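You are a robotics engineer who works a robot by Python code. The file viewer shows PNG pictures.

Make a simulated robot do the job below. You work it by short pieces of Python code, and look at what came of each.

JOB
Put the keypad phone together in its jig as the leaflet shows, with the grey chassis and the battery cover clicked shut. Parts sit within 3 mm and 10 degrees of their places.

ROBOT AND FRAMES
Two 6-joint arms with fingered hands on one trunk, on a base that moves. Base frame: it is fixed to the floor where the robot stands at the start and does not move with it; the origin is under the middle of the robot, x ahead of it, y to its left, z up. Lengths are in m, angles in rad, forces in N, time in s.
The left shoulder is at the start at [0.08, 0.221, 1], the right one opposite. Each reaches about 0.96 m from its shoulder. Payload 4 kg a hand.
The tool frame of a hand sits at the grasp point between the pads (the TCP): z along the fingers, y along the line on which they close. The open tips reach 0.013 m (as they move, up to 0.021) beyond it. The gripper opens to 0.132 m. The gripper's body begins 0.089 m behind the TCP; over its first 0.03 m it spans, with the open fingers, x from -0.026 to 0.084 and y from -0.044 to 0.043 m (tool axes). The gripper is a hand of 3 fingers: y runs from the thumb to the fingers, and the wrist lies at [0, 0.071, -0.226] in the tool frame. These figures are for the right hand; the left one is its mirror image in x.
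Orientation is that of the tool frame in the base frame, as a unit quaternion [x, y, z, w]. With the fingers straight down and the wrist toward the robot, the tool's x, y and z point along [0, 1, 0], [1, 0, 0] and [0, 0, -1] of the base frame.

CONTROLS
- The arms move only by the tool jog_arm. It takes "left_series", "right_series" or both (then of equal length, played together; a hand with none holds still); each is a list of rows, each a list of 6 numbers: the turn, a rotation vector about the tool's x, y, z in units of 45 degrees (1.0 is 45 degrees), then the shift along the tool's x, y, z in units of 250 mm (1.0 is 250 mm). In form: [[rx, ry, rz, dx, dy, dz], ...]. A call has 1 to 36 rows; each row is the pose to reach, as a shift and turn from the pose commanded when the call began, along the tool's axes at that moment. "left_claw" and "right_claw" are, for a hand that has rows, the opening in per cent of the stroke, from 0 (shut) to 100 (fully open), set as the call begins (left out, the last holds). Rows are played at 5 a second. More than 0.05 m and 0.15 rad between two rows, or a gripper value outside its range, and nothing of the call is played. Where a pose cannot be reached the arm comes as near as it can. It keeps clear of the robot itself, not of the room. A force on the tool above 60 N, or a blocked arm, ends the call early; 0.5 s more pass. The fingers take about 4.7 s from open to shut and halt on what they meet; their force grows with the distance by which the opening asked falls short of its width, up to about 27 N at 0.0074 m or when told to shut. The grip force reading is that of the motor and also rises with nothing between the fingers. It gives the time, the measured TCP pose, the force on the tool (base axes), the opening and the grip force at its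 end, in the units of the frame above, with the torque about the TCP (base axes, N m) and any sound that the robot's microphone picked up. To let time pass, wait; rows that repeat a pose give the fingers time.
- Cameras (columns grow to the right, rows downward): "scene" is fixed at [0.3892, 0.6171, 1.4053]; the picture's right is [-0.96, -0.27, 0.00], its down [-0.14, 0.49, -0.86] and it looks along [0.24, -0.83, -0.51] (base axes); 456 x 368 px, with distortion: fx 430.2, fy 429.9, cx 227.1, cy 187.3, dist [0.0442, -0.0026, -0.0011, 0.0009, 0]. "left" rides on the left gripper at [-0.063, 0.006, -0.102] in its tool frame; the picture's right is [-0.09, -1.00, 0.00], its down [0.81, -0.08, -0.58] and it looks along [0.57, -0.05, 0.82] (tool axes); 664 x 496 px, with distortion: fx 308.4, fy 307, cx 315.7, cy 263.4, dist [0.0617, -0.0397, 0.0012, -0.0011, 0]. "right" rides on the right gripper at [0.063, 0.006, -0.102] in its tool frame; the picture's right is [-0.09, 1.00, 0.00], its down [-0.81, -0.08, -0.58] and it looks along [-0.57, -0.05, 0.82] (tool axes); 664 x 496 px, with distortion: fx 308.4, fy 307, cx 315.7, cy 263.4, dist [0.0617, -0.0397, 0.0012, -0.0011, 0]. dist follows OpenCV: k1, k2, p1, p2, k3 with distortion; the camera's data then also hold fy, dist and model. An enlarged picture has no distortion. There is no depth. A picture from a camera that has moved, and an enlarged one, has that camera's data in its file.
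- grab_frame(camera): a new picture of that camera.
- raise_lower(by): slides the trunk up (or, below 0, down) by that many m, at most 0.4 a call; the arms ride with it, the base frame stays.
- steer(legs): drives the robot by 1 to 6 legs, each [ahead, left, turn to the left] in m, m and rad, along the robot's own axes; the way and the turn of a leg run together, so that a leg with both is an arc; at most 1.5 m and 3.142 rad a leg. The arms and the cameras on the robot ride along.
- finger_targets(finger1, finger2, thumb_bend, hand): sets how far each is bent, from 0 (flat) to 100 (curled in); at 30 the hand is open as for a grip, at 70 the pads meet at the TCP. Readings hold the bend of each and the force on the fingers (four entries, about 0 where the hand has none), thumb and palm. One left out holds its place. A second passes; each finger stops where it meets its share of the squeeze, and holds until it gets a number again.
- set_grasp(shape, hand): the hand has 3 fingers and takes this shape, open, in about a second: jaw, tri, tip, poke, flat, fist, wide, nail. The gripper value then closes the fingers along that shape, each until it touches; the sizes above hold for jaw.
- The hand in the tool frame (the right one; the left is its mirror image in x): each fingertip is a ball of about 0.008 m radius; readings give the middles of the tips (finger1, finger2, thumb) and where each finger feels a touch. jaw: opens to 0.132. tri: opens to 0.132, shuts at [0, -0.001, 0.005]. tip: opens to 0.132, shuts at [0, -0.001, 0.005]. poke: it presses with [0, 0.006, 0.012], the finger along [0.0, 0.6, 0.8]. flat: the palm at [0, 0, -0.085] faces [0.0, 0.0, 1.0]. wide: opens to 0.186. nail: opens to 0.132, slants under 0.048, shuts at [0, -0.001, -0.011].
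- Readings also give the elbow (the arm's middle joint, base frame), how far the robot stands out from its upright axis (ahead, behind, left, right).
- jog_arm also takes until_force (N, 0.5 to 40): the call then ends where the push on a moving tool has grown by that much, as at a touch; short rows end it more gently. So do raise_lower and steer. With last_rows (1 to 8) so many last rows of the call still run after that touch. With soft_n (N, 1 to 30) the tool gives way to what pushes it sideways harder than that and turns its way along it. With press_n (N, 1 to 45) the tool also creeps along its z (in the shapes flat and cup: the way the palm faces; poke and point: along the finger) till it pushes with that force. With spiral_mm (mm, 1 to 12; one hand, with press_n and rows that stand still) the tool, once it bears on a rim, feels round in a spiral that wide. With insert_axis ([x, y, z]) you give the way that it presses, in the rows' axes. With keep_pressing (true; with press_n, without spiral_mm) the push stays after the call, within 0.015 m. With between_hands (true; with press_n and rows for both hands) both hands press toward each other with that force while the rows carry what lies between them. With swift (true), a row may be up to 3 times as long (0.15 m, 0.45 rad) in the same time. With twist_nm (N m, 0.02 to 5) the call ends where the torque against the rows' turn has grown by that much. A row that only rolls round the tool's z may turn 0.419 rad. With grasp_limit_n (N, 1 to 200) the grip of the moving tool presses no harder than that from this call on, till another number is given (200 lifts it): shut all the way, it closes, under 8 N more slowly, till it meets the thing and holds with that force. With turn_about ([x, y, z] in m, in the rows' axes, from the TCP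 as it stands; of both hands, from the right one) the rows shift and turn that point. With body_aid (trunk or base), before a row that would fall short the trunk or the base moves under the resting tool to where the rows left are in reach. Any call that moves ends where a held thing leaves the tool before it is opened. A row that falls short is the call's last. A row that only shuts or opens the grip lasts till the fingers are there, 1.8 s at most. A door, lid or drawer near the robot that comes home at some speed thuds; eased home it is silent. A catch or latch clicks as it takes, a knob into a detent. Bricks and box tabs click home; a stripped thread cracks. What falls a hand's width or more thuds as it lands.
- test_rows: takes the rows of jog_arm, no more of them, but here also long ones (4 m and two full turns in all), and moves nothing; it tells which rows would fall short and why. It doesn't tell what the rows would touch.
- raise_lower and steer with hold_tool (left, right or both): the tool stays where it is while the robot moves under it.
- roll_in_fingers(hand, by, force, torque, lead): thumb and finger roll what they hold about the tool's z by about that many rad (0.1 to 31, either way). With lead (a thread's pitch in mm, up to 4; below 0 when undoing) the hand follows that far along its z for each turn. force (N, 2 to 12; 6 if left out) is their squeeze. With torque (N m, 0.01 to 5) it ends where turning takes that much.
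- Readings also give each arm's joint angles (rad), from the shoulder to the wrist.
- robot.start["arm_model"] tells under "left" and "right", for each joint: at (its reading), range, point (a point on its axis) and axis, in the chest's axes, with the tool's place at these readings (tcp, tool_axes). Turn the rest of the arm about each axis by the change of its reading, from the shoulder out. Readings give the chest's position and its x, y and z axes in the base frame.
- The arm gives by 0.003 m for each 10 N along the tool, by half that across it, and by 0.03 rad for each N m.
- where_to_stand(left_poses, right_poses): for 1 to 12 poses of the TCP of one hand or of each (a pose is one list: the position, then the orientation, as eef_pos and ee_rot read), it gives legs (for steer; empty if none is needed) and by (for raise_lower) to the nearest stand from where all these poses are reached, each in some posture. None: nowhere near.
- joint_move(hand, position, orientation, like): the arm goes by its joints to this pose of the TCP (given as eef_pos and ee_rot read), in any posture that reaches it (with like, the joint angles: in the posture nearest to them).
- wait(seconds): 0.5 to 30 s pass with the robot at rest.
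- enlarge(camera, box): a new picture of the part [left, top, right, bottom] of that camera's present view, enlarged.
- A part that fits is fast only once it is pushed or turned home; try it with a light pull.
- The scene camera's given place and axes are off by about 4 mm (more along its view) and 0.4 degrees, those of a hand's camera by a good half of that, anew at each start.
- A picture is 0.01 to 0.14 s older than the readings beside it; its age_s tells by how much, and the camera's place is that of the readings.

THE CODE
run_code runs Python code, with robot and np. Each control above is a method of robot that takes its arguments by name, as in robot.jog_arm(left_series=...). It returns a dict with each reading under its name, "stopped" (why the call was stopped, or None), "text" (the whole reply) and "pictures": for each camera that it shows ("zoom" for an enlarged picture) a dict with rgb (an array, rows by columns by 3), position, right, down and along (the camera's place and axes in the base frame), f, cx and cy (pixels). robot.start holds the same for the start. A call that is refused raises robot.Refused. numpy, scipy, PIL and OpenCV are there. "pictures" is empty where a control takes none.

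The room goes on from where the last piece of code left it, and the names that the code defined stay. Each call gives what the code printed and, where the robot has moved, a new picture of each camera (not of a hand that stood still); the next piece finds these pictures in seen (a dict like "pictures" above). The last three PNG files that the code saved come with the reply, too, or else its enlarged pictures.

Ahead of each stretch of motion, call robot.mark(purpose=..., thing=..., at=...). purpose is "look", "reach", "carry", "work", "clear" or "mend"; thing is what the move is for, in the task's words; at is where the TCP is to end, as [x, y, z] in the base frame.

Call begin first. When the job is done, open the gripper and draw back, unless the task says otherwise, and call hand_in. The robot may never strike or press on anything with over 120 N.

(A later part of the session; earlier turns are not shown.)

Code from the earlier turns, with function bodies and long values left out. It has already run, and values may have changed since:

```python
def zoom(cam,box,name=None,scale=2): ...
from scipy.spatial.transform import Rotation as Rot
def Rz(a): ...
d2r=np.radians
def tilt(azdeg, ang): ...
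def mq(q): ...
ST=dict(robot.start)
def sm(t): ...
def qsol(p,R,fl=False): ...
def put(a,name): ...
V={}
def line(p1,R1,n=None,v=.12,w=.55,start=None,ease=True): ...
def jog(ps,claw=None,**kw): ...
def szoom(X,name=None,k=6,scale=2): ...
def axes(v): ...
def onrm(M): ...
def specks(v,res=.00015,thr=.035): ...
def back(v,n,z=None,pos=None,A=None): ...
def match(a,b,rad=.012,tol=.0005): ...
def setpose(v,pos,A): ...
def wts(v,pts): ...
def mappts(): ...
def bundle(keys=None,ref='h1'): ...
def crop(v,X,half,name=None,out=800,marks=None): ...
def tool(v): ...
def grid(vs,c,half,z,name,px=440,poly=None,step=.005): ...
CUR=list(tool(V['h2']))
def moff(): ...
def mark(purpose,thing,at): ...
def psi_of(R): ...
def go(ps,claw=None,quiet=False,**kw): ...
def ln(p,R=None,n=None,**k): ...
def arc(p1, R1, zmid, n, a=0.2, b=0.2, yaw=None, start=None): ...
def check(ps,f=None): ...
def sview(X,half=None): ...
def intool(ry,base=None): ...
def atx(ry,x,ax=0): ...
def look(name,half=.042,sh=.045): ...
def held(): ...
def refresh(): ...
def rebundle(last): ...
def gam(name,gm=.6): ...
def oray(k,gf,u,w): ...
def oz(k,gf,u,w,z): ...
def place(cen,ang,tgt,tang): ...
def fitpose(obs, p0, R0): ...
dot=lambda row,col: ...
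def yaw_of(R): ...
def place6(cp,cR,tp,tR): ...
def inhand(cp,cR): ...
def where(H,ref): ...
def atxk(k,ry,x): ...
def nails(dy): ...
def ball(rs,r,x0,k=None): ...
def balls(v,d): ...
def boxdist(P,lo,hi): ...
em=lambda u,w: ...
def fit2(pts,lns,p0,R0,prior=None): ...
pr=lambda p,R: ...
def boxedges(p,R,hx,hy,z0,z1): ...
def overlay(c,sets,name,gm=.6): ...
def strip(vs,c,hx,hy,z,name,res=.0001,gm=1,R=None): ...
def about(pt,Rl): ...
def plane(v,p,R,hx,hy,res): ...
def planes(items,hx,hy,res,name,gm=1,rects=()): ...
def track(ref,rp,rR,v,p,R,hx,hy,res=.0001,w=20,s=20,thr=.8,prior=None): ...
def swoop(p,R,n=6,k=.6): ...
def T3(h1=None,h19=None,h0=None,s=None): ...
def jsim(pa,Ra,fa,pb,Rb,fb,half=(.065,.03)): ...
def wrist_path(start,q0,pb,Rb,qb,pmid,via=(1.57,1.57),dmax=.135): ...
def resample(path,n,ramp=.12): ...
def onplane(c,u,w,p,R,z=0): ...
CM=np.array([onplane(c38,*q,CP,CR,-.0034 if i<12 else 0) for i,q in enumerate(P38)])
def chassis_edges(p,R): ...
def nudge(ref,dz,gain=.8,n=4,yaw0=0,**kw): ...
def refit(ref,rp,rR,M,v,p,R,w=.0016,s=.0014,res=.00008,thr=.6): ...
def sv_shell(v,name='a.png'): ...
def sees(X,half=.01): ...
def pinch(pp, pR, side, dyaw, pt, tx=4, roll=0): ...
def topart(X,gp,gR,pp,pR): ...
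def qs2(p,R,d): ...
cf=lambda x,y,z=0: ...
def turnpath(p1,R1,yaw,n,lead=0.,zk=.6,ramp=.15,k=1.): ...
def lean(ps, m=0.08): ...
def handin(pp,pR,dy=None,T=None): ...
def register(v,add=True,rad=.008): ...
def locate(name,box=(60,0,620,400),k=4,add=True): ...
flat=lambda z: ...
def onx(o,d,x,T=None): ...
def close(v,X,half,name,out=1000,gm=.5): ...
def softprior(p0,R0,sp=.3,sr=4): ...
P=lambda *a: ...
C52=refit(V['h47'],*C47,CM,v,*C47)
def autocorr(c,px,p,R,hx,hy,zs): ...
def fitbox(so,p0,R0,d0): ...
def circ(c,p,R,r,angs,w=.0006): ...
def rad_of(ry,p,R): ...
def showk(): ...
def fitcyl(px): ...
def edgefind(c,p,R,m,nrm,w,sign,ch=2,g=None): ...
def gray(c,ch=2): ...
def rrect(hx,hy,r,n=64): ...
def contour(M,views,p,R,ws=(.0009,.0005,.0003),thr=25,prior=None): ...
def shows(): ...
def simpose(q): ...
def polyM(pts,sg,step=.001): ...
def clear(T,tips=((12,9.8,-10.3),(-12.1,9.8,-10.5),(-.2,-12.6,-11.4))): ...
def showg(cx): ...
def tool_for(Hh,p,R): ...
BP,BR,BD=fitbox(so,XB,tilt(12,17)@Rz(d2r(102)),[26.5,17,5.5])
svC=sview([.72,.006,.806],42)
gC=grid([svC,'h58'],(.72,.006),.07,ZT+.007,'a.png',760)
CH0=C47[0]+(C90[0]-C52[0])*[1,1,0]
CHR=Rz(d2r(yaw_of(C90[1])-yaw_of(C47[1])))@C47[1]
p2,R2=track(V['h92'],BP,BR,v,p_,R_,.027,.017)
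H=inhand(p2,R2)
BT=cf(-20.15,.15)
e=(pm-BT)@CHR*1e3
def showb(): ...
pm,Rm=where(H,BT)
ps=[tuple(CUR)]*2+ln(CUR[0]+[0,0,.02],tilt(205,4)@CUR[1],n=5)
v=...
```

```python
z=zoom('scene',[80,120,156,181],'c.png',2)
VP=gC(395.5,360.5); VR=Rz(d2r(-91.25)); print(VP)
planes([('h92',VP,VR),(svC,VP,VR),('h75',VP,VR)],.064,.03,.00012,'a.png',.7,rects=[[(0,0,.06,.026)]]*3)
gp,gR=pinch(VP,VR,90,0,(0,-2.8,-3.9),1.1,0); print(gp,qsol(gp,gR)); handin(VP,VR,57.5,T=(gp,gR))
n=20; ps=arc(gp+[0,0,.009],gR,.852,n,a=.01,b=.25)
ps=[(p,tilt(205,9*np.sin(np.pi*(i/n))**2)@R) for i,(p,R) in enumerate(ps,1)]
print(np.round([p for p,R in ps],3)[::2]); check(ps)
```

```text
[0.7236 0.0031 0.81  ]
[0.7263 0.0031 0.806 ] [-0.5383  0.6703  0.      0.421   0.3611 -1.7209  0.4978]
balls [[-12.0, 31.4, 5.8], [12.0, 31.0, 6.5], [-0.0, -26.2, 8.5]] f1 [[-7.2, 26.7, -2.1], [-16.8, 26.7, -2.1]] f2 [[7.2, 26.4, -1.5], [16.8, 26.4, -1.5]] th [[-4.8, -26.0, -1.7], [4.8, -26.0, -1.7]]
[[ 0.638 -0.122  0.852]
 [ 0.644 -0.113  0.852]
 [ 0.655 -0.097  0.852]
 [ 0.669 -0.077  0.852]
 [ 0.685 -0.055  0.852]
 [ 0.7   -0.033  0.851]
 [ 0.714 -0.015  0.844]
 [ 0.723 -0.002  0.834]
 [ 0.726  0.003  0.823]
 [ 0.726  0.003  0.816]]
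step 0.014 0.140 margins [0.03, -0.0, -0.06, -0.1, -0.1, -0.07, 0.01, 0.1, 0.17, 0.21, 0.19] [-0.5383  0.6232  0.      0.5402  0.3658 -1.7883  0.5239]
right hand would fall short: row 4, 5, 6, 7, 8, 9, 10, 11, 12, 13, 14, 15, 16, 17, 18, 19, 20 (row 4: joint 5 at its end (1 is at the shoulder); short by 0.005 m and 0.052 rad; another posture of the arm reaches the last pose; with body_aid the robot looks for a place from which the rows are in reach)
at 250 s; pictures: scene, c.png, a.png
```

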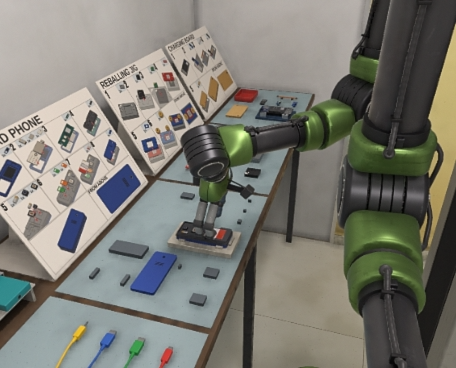

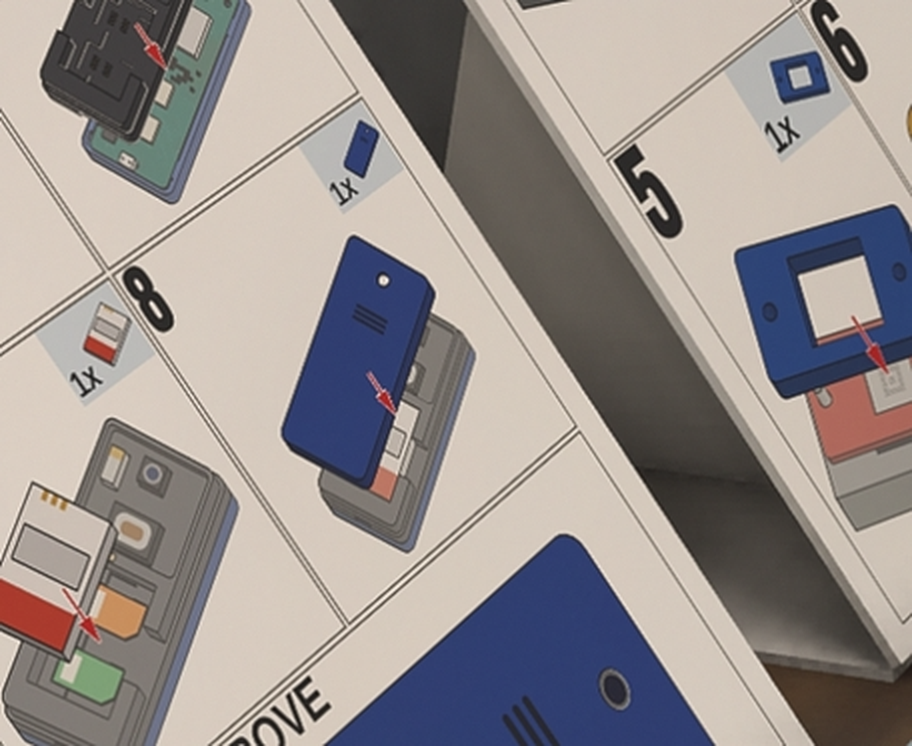

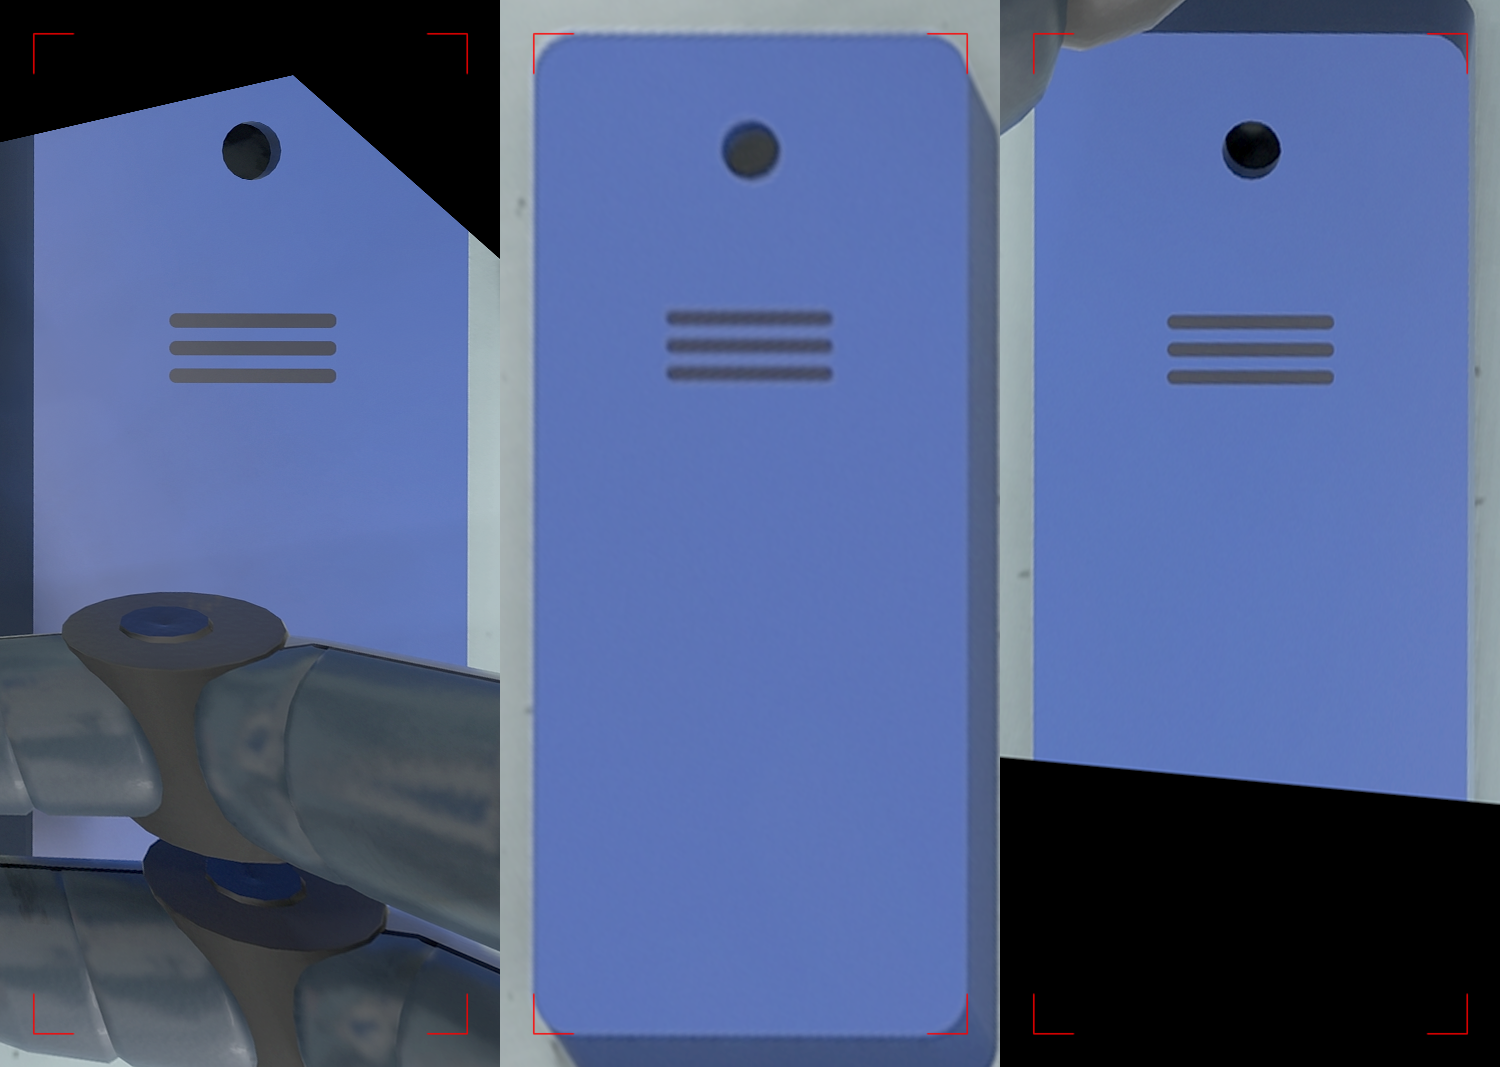

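```python
def path2(p1,R1,zmid,n,tp=(0,1),tr=(0,1),za=.3,zb=.4,lean=0,lp=1.,start=None):
    p0,R0=start or CUR; p1=np.array(p1,float); yaw=(psi_of(R1)-psi_of(R0)+180)%360-180; rest=Rot.from_matrix((Rz(d2r(yaw))@R0).T@R1).as_rotvec(); out=[]
    for i in range(1,n+1):
        t=i/n; p=p0+(p1-p0)*sm((t-tp[0])/(tp[1]-tp[0])); s=sm((t-tr[0])/(tr[1]-tr[0]))
        p[2]=p0[2]+(zmid-p0[2])*sm(t/za)+(p1[2]-zmid)*sm((t-1+zb)/zb)
        out.append((p,tilt(212,lean*np.sin(np.pi*t**lp)**2)@Rz(d2r(yaw)*s)@R0@Rot.from_rotvec(rest*s).as_matrix()))
    out[-1]=(p1,R1); return out
marg=lambda ps:[-1 if qsol(p,R) is None else float(round(mq(qsol(p,R)),2)) for p,R in ps]
gp,gR=pinch(VP,VR,90,0,(0,-2.8,-3.8),.8,0)
for lean_ in (6,10,14):
    ps=path2(gp+[0,0,.009],gR,.852,22,(0,.7),(.12,1),zb=.72,lean=lean_); print(lean_,marg(ps))
ps=path2(gp+[0,0,.009],gR,.852,22,(0,.7),(.12,1),zb=.72,lean=10); print(np.round([p for p,R in ps],3)[::2]); check(ps+[(gp-[0,0,.001],gR)])
```

```text
6 [0.04, 0.04, 0.05, 0.04, 0.03, 0.02, -0.0, -0.02, -0.03, -0.03, -0.02, -0.01, 0.02, 0.05, 0.08, 0.1, 0.13, 0.15, 0.18, 0.2, 0.21, 0.21]
10 [0.04, 0.05, 0.05, 0.06, 0.05, 0.04, 0.03, 0.01, 0.01, 0.0, 0.01, 0.02, 0.04, 0.06, 0.08, 0.1, 0.12, 0.15, 0.17, 0.19, 0.21, 0.21]
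14 [0.04, 0.05, 0.06, 0.07, 0.07, 0.07, 0.06, 0.05, 0.05, 0.05, 0.05, 0.05, 0.06, 0.08, 0.09, 0.1, 0.12, 0.15, 0.17, 0.19, 0.21, 0.21]
[[ 0.638 -0.121  0.852]
 [ 0.646 -0.111  0.852]
 [ 0.659 -0.092  0.852]
 [ 0.676 -0.069  0.852]
 [ 0.693 -0.044  0.849]
 [ 0.709 -0.022  0.844]
 [ 0.72  -0.005  0.837]
 [ 0.726  0.003  0.83 ]
 [ 0.726  0.003  0.824]
 [ 0.726  0.003  0.819]
 [ 0.726  0.003  0.816]]
step 0.015 0.122 margins [0.04, 0.05, 0.05, 0.03, 0.01, 0.01, 0.04, 0.08, 0.12, 0.17, 0.21, 0.08, 0.08] [-0.5394  0.6636  0.      0.4322  0.3594 -1.7201  0.5   ]
every row is in reach
at 250 s; pictures: scene
```

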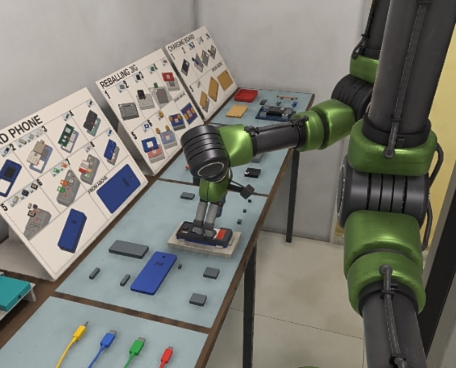

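```python
ps=path2(gp+[0,0,.009],gR,.852,22,(0,.7),(.12,1),zb=.72,lean=14)
print([round(min((p+R@np.array(P(*t)))[2] for t in((12,33,-1),(-12,33,-1),(0,-34,-1))),3) for p,R in ps][::2])
if check(ps):
    mark('reach','battery cover',gp)
    go(ps); v=look('h98',.07,.07); handin(VP,VR); overlay(v['ch'],[boxedges(VP,VR,.06,.026,-.007,0)],'b.png',.8); print(inhand(VP,VR)[0]*1e3)
```

```text
[np.float64(0.85), np.float64(0.851), np.float64(0.852), np.float64(0.85), np.float64(0.845), np.float64(0.838), np.float64(0.832), np.float64(0.826), np.float64(0.822), np.float64(0.819), np.float64(0.816)]
step 0.015 0.123 margins [0.04, 0.06, 0.07, 0.06, 0.05, 0.05, 0.06, 0.09, 0.12, 0.17, 0.21, 0.21] [-0.5394  0.6144  0.      0.558   0.3645 -1.7918  0.5276]
every row is in reach
t 254.6 stop None pos [0.7297 0.0038 0.815 ] psi -1.2 z [-0.0126  0.0072 -0.9999] F [0.4, -0.2, 0.2] w 0.0486 gf 0.1 [0.0, 0.0, 0.0, 0.0, 0.1, 0.0]
   q [-0.538, 0.609, 0.0, 0.574, 0.368, -1.794, 0.525] chest [0.2525, -0.0587, 1.4906] tips [[0.0114, 0.0334, -0.0093], [-0.0119, 0.033, -0.0096], [-0.0006, -0.0335, -0.0124]]
h98 (87, 112, 0.029) tool [0.7264 0.0024 0.8154] psi -1.29 z [-0.0162  0.0052 -0.9999] vs aim mm [ 0.09 -0.68  0.24] vs reading [-3.3 -1.4  0.4]
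balls [[-11.2, 36.2, 15.1], [12.8, 35.5, 15.6], [0.7, -31.0, 17.6]] f1 [[-6.5, 31.9, 6.9], [-16.1, 31.9, 7.0]] f2 [[7.9, 31.2, 7.5], [17.5, 31.2, 7.4]] th [[-4.1, -31.2, 7.5], [5.5, -31.2, 7.4]]
[ 0.6519 -2.7601  5.4492]
at 255 s; pictures: scene, right, a.png, b.png
```

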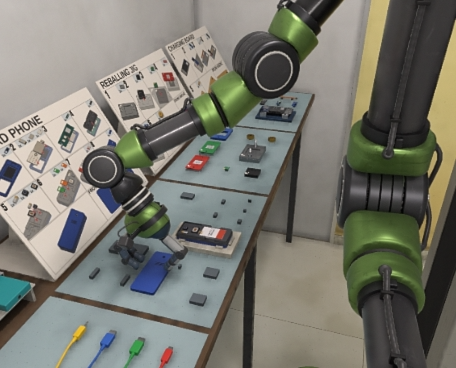

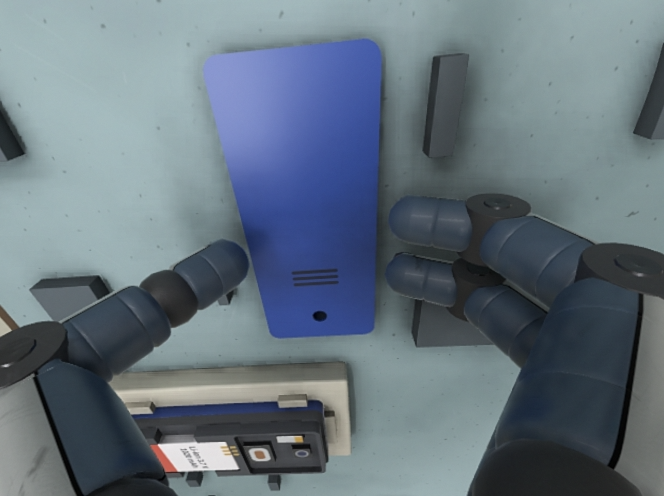

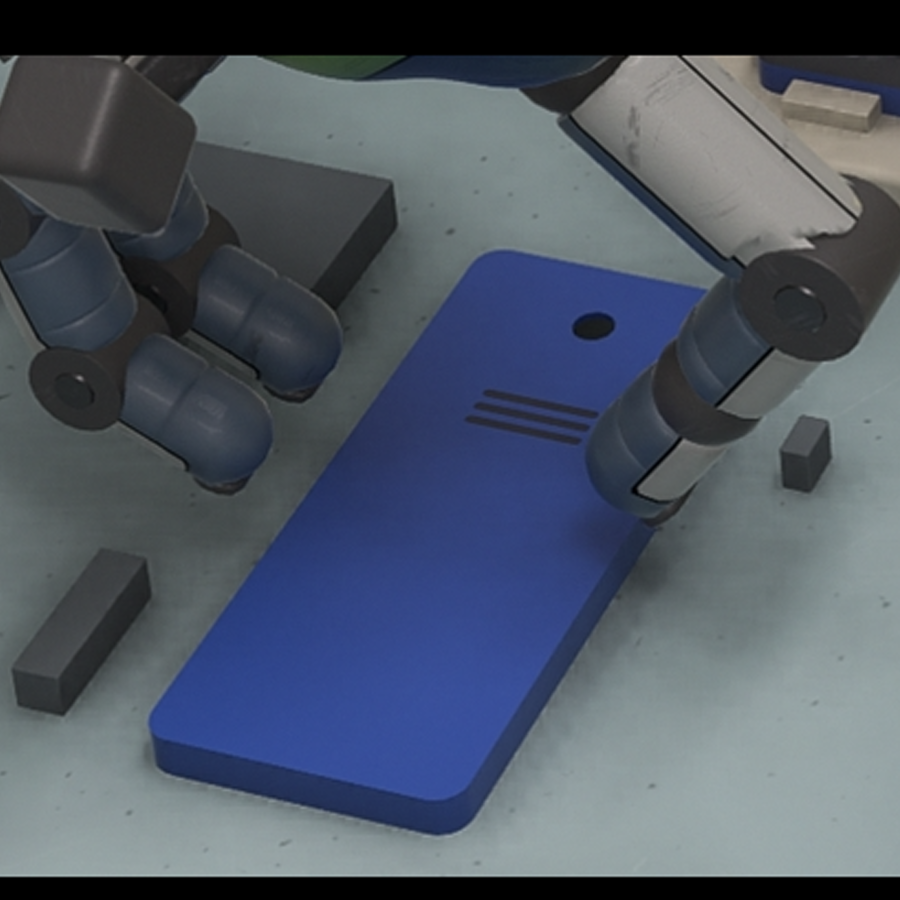

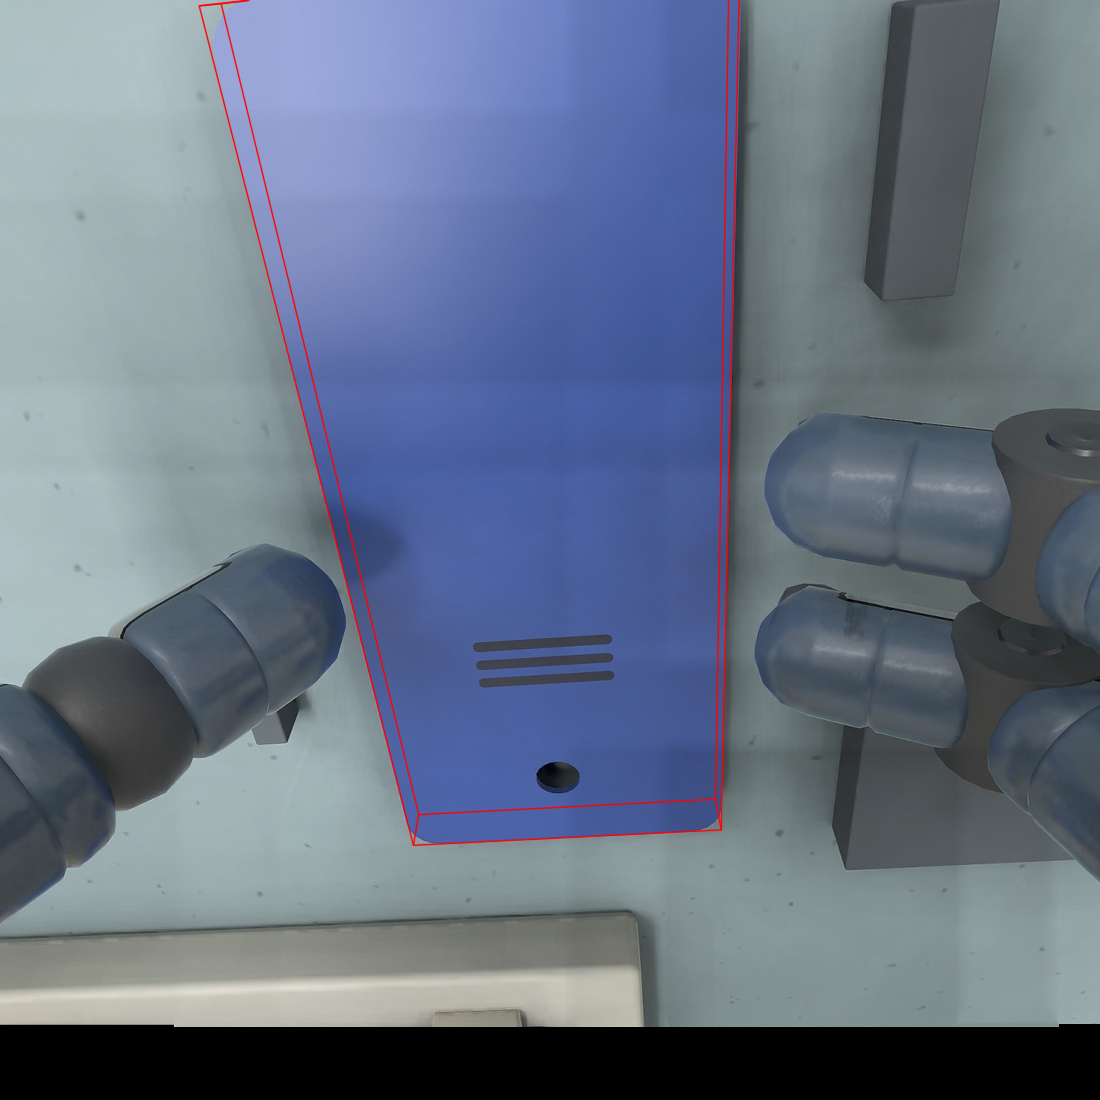

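```python
gp,gR=pinch(VP,VR,90,0,(0,-2.6,-4.2),.8,0)
go(swoop(gp,gR,5,k=.9),quiet=True); v=locate('h99'); h=inhand(VP,VR)[0]*1e3; print(h,ST['right_finger forces'])
if abs(h[0])<2 and abs(h[1]+2.6)<1.5 and -4.9<h[2]<-3.4:
    go([tuple(CUR)]*4,claw=25,grasp_limit_n=8); v=look('h100',.07,.07); print(inhand(VP,VR)[0]*1e3)
    overlay(v['ch'],[boxedges(VP,VR,.06,.026,0,0)],'b.png',.8); overlay(v['cs'],[boxedges(VP,VR,.06,.026,0,0)],'a.png',.8)
```

```text
h99 (74, 100, 0.028) tool [0.726  0.003  0.8061] psi -1.36 z [-0.0162  0.0049 -0.9999] vs aim mm [-0.1  -0.1   0.37] vs reading [-2.  -2.1  0.2]
[ 0.117  -2.5113 -3.8254] [0.0, 0.0, 0.0, 0.0, 0.1, 0.1]
t 258.4 stop None pos [0.7284 0.0052 0.8063] psi -1.3 z [-0.0127  0.0044 -0.9999] F [-1.1, -0.1, 1.7] w 0.0396 gf 7.7 [3.6, 3.5, 0.1, 0.0, 7.7, 0.0]
   q [-0.539, 0.648, 0.0, 0.473, 0.363, -1.735, 0.504] chest [0.2524, -0.0587, 1.4906] tips [[0.0119, 0.0274, -0.011], [-0.0124, 0.028, -0.0098], [0.0007, -0.0296, -0.0114]]
   >> right_mean force: [0.28, -0.07, 0.61]
   >> right_touch: [[0.0112, 0.0242, -0.0033], [-0.0129, 0.0238, -0.003], [0.0054, -0.0285, -0.0024]]
h100 (85, 93, 0.032) tool [0.7263 0.0031 0.8066] psi -1.36 z [-0.0148  0.0049 -0.9999] vs aim mm [0.29 0.09 0.48] vs reading [-2.1 -2.1  0.3]
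[ 0.0168 -2.7881 -3.3433]
at 258 s; pictures: scene, right, b.png, a.png
```

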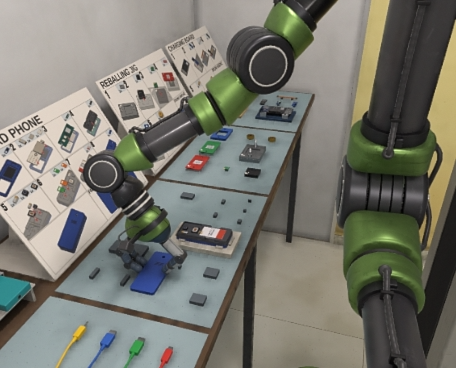

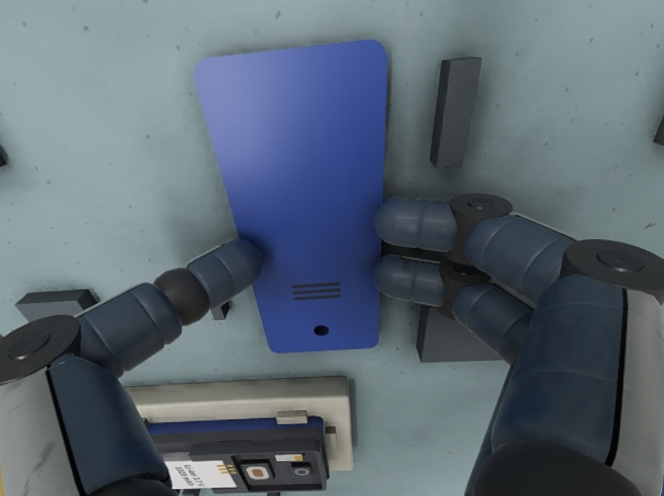

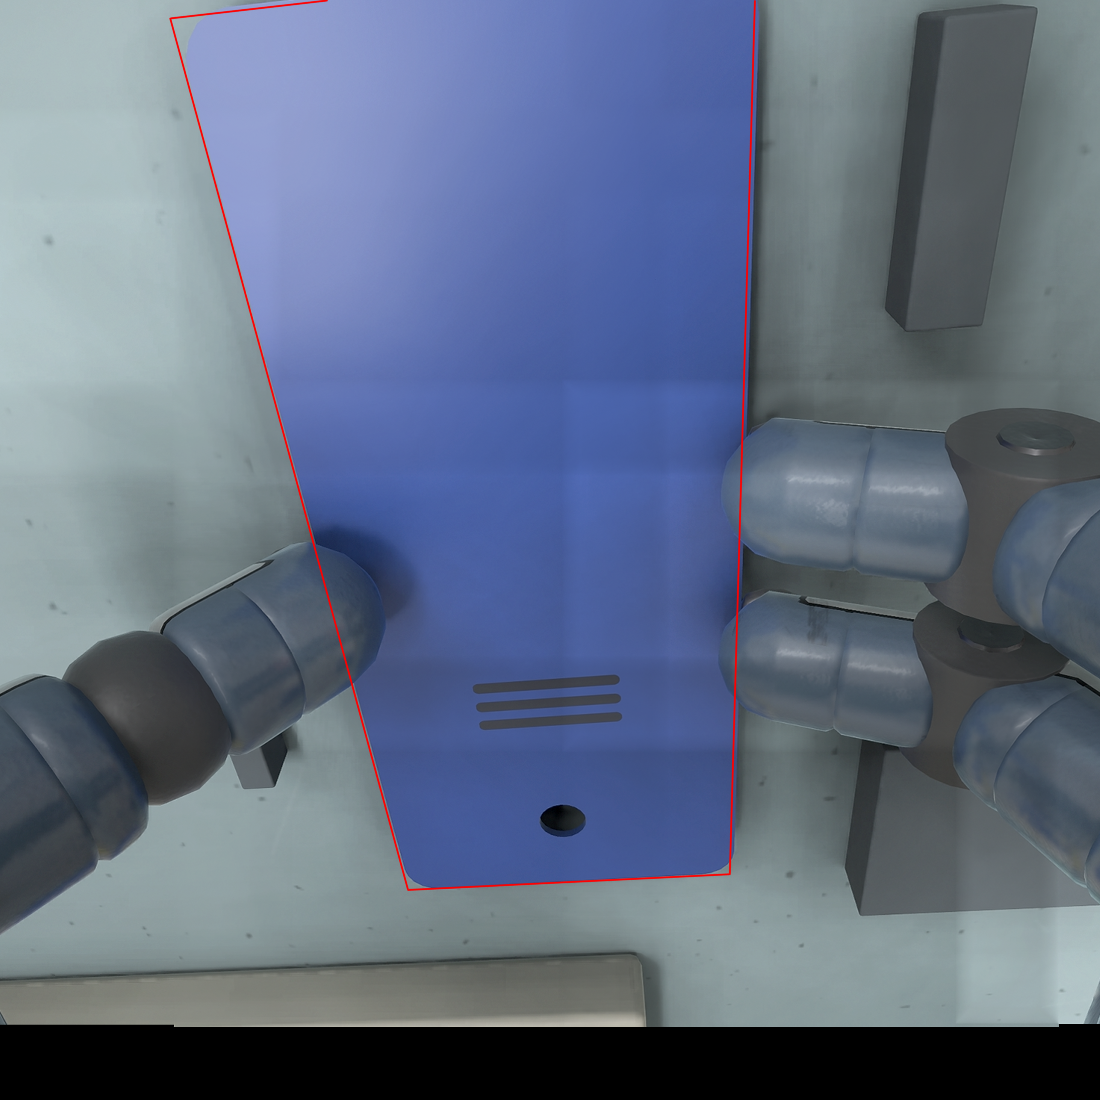

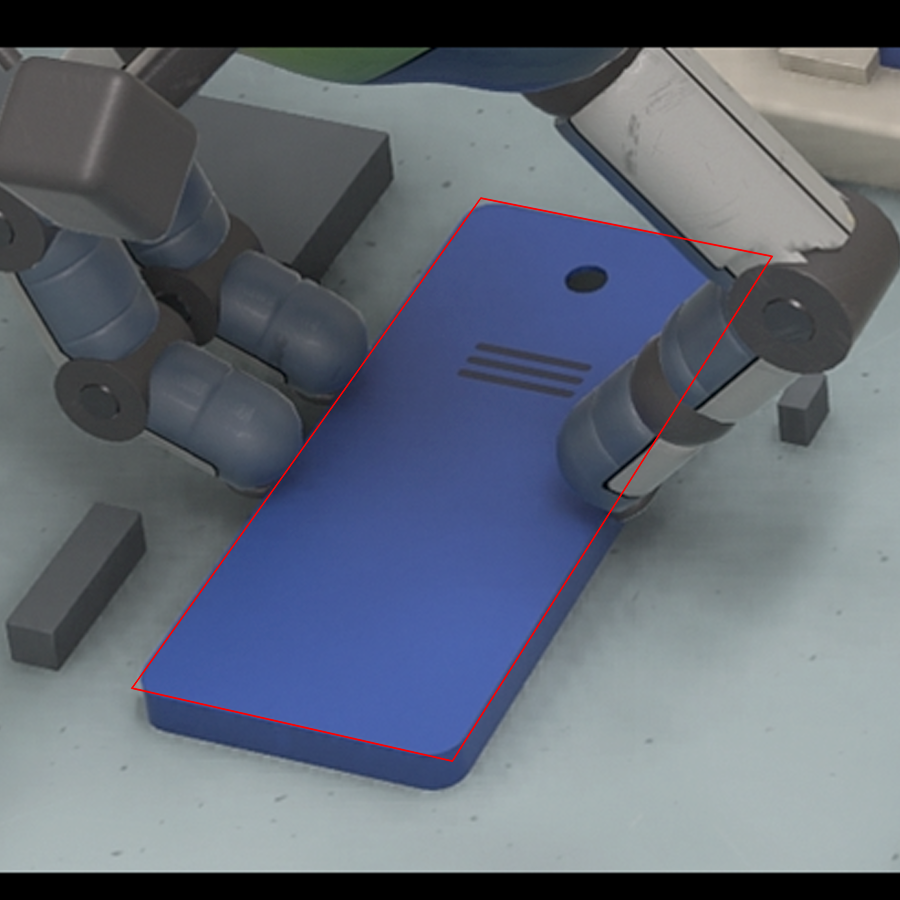

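```python
VM=[(m,n,1) for m,n in rrect(.06,.026,.005)]+[(np.array([x,s*.026,0]),np.array([0,s,0.]),1) for x in np.linspace(-.052,.052,27) for s in(1,-1)]+[(np.array([s*.06,y,0]),np.array([s,0,0.]),1) for y in np.linspace(-.02,.02,11) for s in(1,-1)]
def blue(c):
    a=np.asarray(c['rgb']).astype(np.float32); b=255-400*(a[...,2]-a[...,1])/(a.sum(2)+15); w=dict(c); w['rgb']=np.dstack([b]*3); return w
q99=contour(VM,[(blue(V['h99']),1)],VP,VR,thr=15); print((q99[0]-VP)@VR*1e3)
vp,vR=contour(VM,[(blue(v),1),(blue(v['cs']),.4)],VP,VR,thr=15); print((vp-VP)@VR*1e3)
H=inhand(vp,vR); print(H[0]*1e3)
C97=refit(V['h52'],*C52,CM,V['h97'],*C52)
tp,tR=place6(vp,vR,cf(0,0,11.5),CHR)
def cclear(p,R):
    X=(p+R@H[0])+np.array([m+[0,0,-.007] for m,_,_ in VM]+[P(x,0,-7) for x in range(-50,51,10)])@(R@H[1]).T; L=(X-CH0)@CHR
    hgt=np.where((abs(L[:,0])<.066)&(abs(L[:,1])<.032),.834,np.where((abs(L[:,0])<.085)&(abs(L[:,1])<.05),.822,.811)); return round(float((X[:,2]-hgt).min()*1e3))
for lean_,lp,zm in((14,1,.855),(17,1.1,.855),(19,1.15,.856)):
    ps=path2(tp,tR,zm,28,(.3,.95),(.08,.85),za=.5,zb=.3,lean=lean_,lp=lp); print(marg(ps)); print([cclear(p,R) for p,R in ps])
```

```text
contour [117] res 0.019 [0.7237 0.0032 0.8102] yaw -91.42 [ 0.0021 -0.0028  1.    ]
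[-0.0947  0.0627  0.2387]
contour [106, 67] res 0.028 [0.7241 0.0035 0.8103] yaw -91.17 [ 0.0079 -0.0016  1.    ]
[-0.378   0.4598  0.282 ]
[ 0.3969 -2.3332 -3.6304]
refit n 8 res 0.085 off [-0.15 -0.01 12.78] yaw 0.40 [-0.008  -0.05    0.9987]
[0.14, 0.2, 0.22, 0.19, 0.16, 0.13, 0.11, 0.09, 0.07, 0.05, 0.03, 0.02, 0.01, 0.02, 0.02, 0.03, 0.04, 0.06, 0.07, 0.08, 0.09, 0.09, 0.09, 0.09, 0.08, 0.08, 0.08, 0.08]
[-7, -6, -3, 0, 3, 7, 11, 15, 20, 25, 29, 30, 26, 27, 27, 26, 18, 15, 9, 8, 9, 9, 8, 7, 6, 5, 5, 4]
[0.13, 0.18, 0.22, 0.19, 0.16, 0.13, 0.11, 0.09, 0.07, 0.05, 0.04, 0.04, 0.04, 0.05, 0.06, 0.08, 0.09, 0.1, 0.11, 0.12, 0.12, 0.12, 0.11, 0.1, 0.09, 0.08, 0.08, 0.08]
[-7, -5, -3, 0, 3, 7, 11, 15, 20, 24, 28, 29, 25, 26, 26, 26, 18, 14, 6, 5, 6, 6, 6, 6, 6, 5, 4, 4]
[0.13, 0.18, 0.22, 0.19, 0.16, 0.13, 0.11, 0.08, 0.07, 0.06, 0.05, 0.05, 0.06, 0.07, 0.09, 0.1, 0.12, 0.13, 0.14, 0.14, 0.14, 0.13, 0.13, 0.11, 0.1, 0.09, 0.08, 0.08]
[-7, -5, -3, 0, 4, 8, 12, 16, 20, 25, 29, 30, 29, 27, 26, 25, 19, 14, 6, 4, 5, 6, 6, 6, 5, 5, 4, 4]
at 258 s; pictures: none, as the robot has not moved
```

```python
tp,tR=place6(vp,vR,cf(-.1,.15,12),CHR)
ps=path2(tp,tR,.86,28,(.3,.92),(.1,.85),za=.55,zb=.26,lean=18,lp=1.08); print(marg(ps)); print([cclear(p,R) for p,R in ps]); check(ps)
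planes([('h97',cf(45,0),CHR),('h90',cf(45,0),CHR)],.018,.029,.00008,'a.png',.5,rects=[[(-.0451,.00015,.05825,.02425)]]*2)
planes([('h97',cf(-45,0),CHR),('h68',cf(-45,0),CHR)],.018,.029,.00008,'b.png',.5,rects=[[(.0449,.00015,.05825,.02425)]]*2)
```

```text
[0.13, 0.19, 0.22, 0.19, 0.17, 0.14, 0.12, 0.1, 0.08, 0.07, 0.06, 0.05, 0.04, 0.05, 0.06, 0.07, 0.08, 0.09, 0.1, 0.11, 0.11, 0.11, 0.1, 0.09, 0.09, 0.08, 0.08, 0.08]
[-7, -6, -4, -1, 2, 5, 9, 13, 18, 22, 27, 30, 26, 29, 31, 29, 21, 16, 8, 10, 12, 12, 12, 11, 9, 7, 5, 5]
step 0.012 0.113 margins [0.13, 0.19, 0.12, 0.07, 0.04, 0.07, 0.1, 0.11, 0.09, 0.08, 0.08] [-0.608   0.0602  0.      1.4689 -0.5962 -1.9305 -1.0422]
every row is in reach
at 258 s; pictures: scene, a.png, b.png
```

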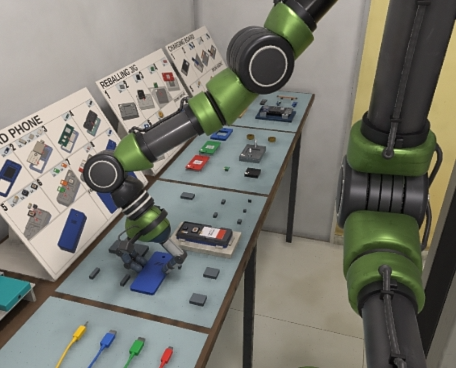

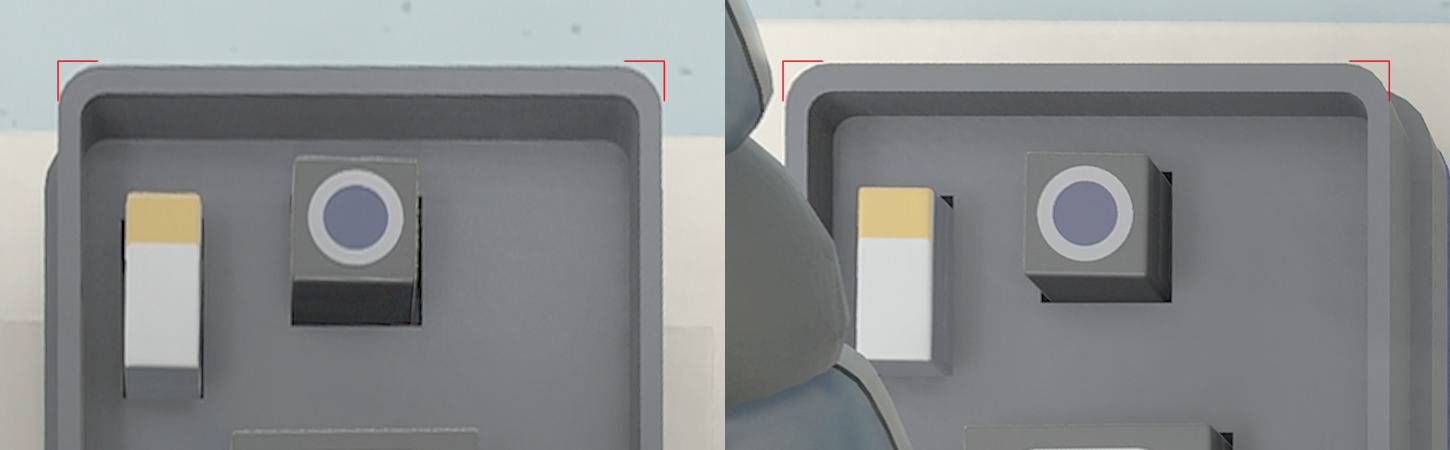

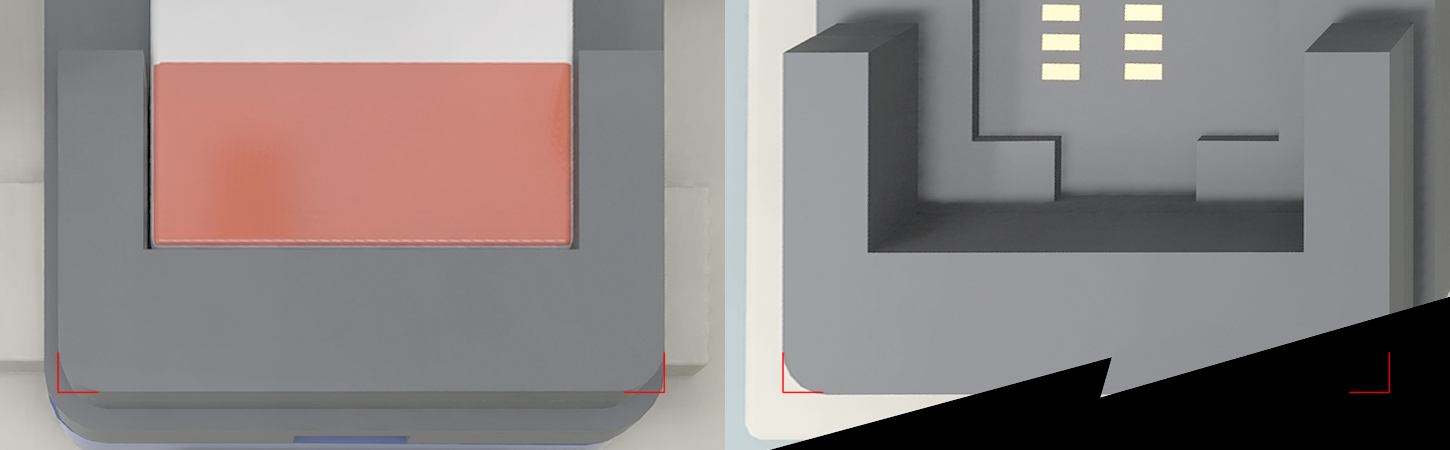

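```python
mark('carry','battery cover',tp-[0,0,.011])
go(ps); v=look('h101',.07,.07); VT=cf(-.22,.1); p_,R_=where(H,VT)
sv=sview(p_,48); cs=crop(sv,p_,.075,None,1100)
p2,R2=contour(VM,[(blue(v),1),(blue(cs),.4)],p_,R_,thr=15); print((p2-p_)@CHR*1e3,np.degrees(Rot.from_matrix(R_.T@R2).as_rotvec()))
overlay(crop(v,p_-[.012,0,0],.075,None,1100),[boxedges(p2,R2,.06,.026,0,0)],'b.png',.7); overlay(cs,[boxedges(p2,R2,.06,.026,-.0072,0)],'a.png',.6)
```

```text
t 264.6 stop None pos [ 0.6594 -0.1222  0.8408] psi 88.9 z [ 0.0059 -0.0121 -0.9999] F [0.4, -0.4, 0.2] w 0.039 gf 8.0 [3.9, 3.0, 0.0, 0.1, 7.2, 0.0]
   q [-0.614, 0.063, 0.0, 1.468, -0.599, -1.927, -1.031] chest [0.2515, -0.0594, 1.4909] tips [[0.0117, 0.0276, -0.0115], [-0.012, 0.0262, -0.0108], [0.0007, -0.0288, -0.0113]]
   >> right_touch: [[0.0107, 0.0227, -0.0029], [-0.0142, 0.0233, -0.0034], [0.0048, -0.0288, -0.0017]]
h101 (179, 217, 0.025) tool [ 0.6569 -0.1225  0.8423] psi 88.82 z [ 0.0082 -0.0139 -0.9999] vs aim mm [-0.72  0.5   0.07] vs reading [-2.5 -0.3  1.5]
part off mm [-0.68  0.57 12.08] yaw off 0.29 normal [-0.0115  0.0069  0.9999]
contour [105, 66] res 0.026 [ 0.6564 -0.1256  0.8457] yaw -1.08 [-0.0147 -0.0226  0.9996]
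[-0.0333 -0.8023 -0.2664] [ 1.695  -0.153  -0.0907]
at 265 s; pictures: scene, right, b.png, a.png
```

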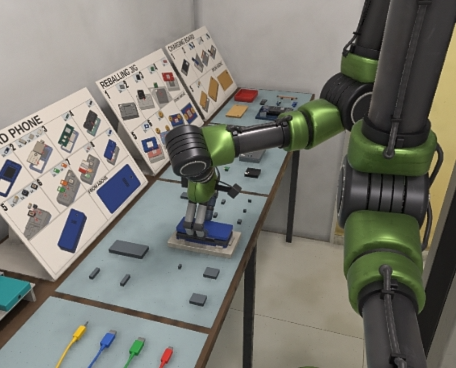

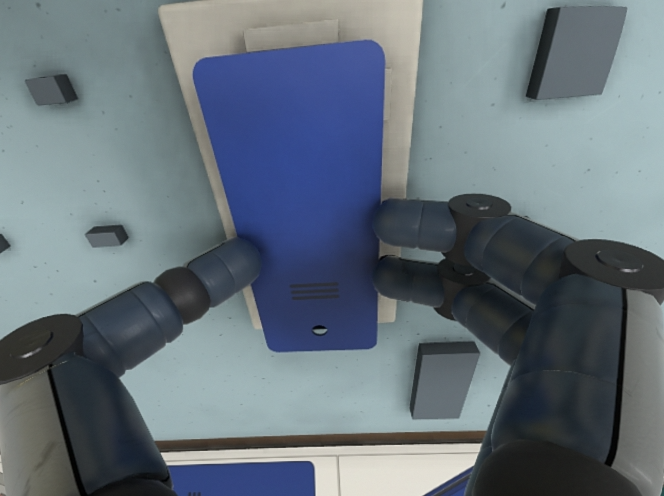

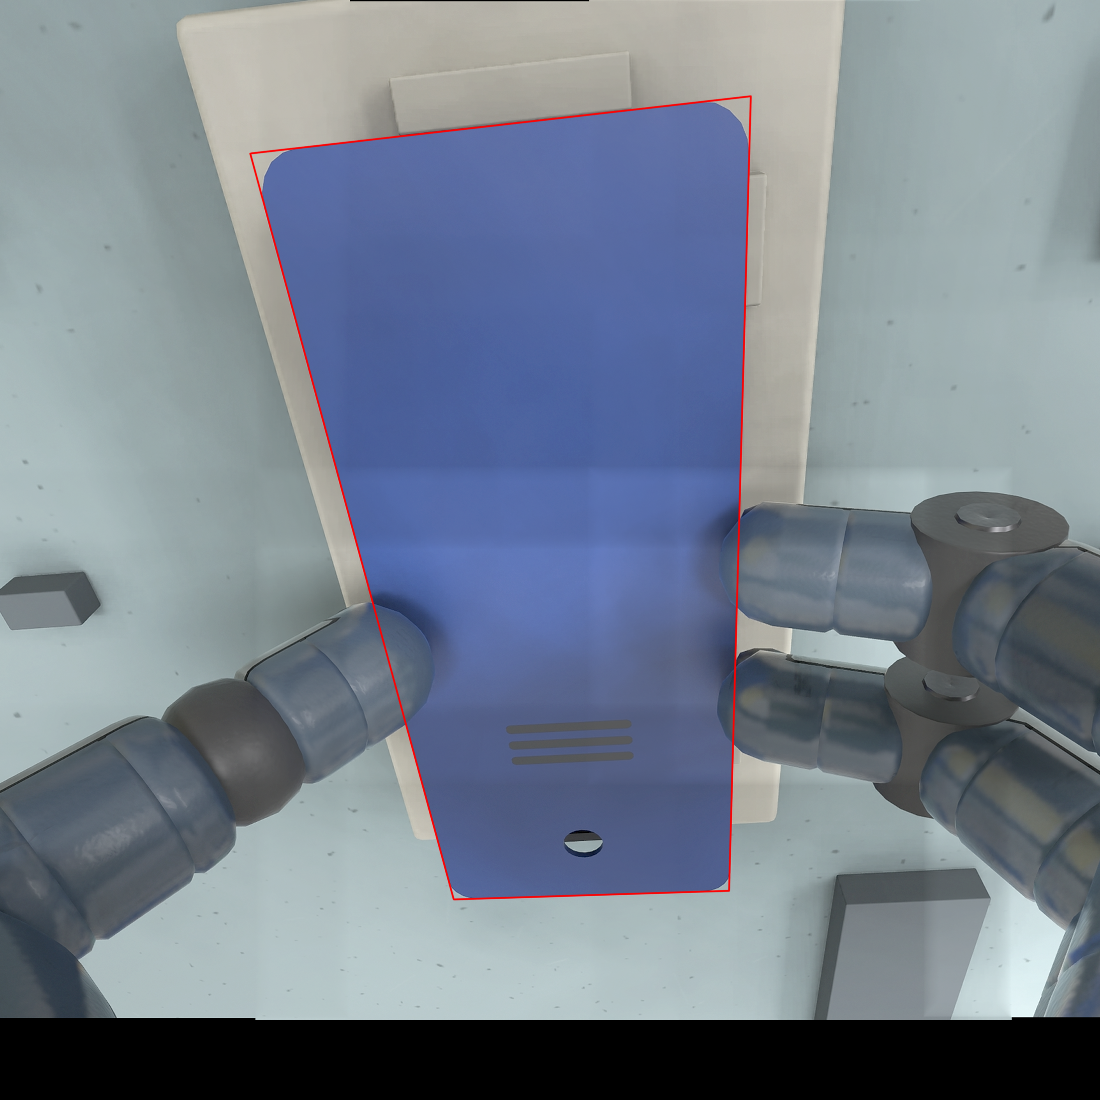

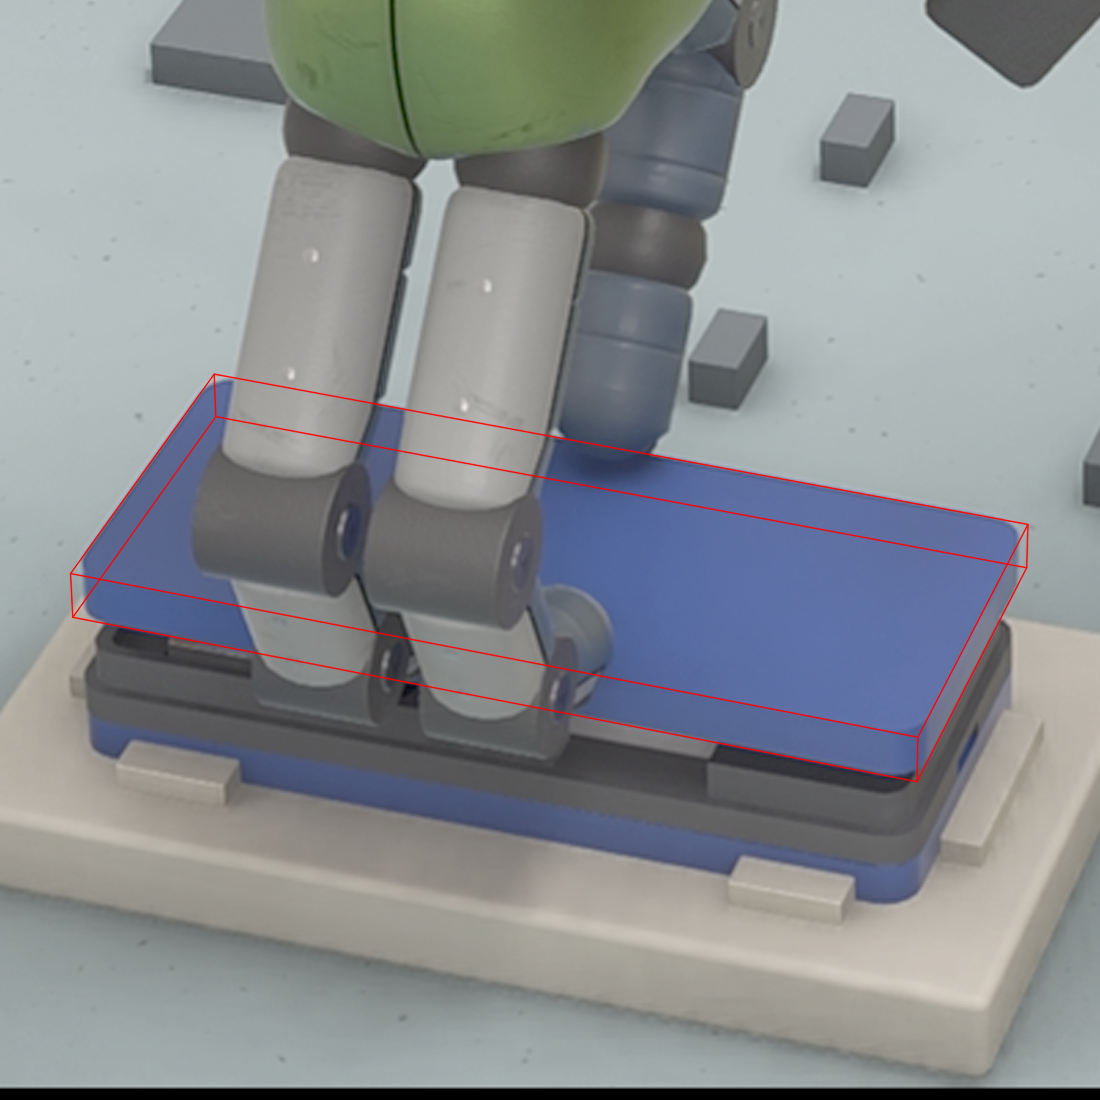

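```python
VM=[(m,n,1) for m,n,_ in VM if max(abs(n))>.999 and abs(m[0]*n[1])<.053 and abs(m[1]*n[0])<.0201]
for k in ('h98','h99'): q=contour(VM,[(blue(V[k]),1)],VP,VR,thr=15)
q=contour(VM,[(blue(svC),1)],VP+[0,0,.0002],VR,thr=15,prior=lambda p,R:np.r_[R[:2,2]/1e-4,(p[2]-.8102)/1e-5])
p3,R3=contour(VM,[(blue(v),1)],p2,R2,thr=15); print((p3-VT)@CHR*1e3,(p2-VT)@CHR*1e3,CHR[:,2],yaw_of(CHR))
CT=[(np.array([x,s*.02415,0]),np.array([0,s,0.]),1) for x in np.r_[np.linspace(-.052,-.033,8),np.linspace(-.007,.052,16)] for s in(1,-1)]
for k in ('h97','h96'):
    g=gray(V[k],1); e=[(m[0],s,edgefind(V[k],VT,CHR,m,n,.0005,-1,g=g)) for m,n,_ in CT for s in [n[1]]]
    for s in (1,-1):
        A=np.array([(x,t[0]*s) for x,ss,t in e if t and ss==s and t[1]>3]); 
        if len(A)>3: pf=np.polyfit(A[:,0],A[:,1],1); print(k,s,len(A),'yaw %.2f off %.2f'%(np.degrees(pf[0]),pf[1]*1e3))
```

```text
contour [92] res 0.015 [0.7237 0.0032 0.8103] yaw -91.41 [ 0.0023 -0.0031  1.    ]
contour [89] res 0.014 [0.7237 0.0032 0.8103] yaw -91.42 [ 0.0027 -0.0029  1.    ]
contour [44] res 0.027 [0.7235 0.0034 0.8102] yaw -91.34 [ 0. -0.  1.]
contour [77] res 0.011 [ 0.6564 -0.1256  0.8458] yaw -1.08 [-0.0131 -0.0225  0.9997]
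[-0.6781 -0.242  11.9216] [-0.6707 -0.2431 11.8136] [-0.0037  0.0016  1.    ] -0.9891912285238578
h97 1 23 yaw 0.01 off 0.15
h96 1 16 yaw 0.01 off 0.14
at 265 s; pictures: none, as the robot has not moved
```

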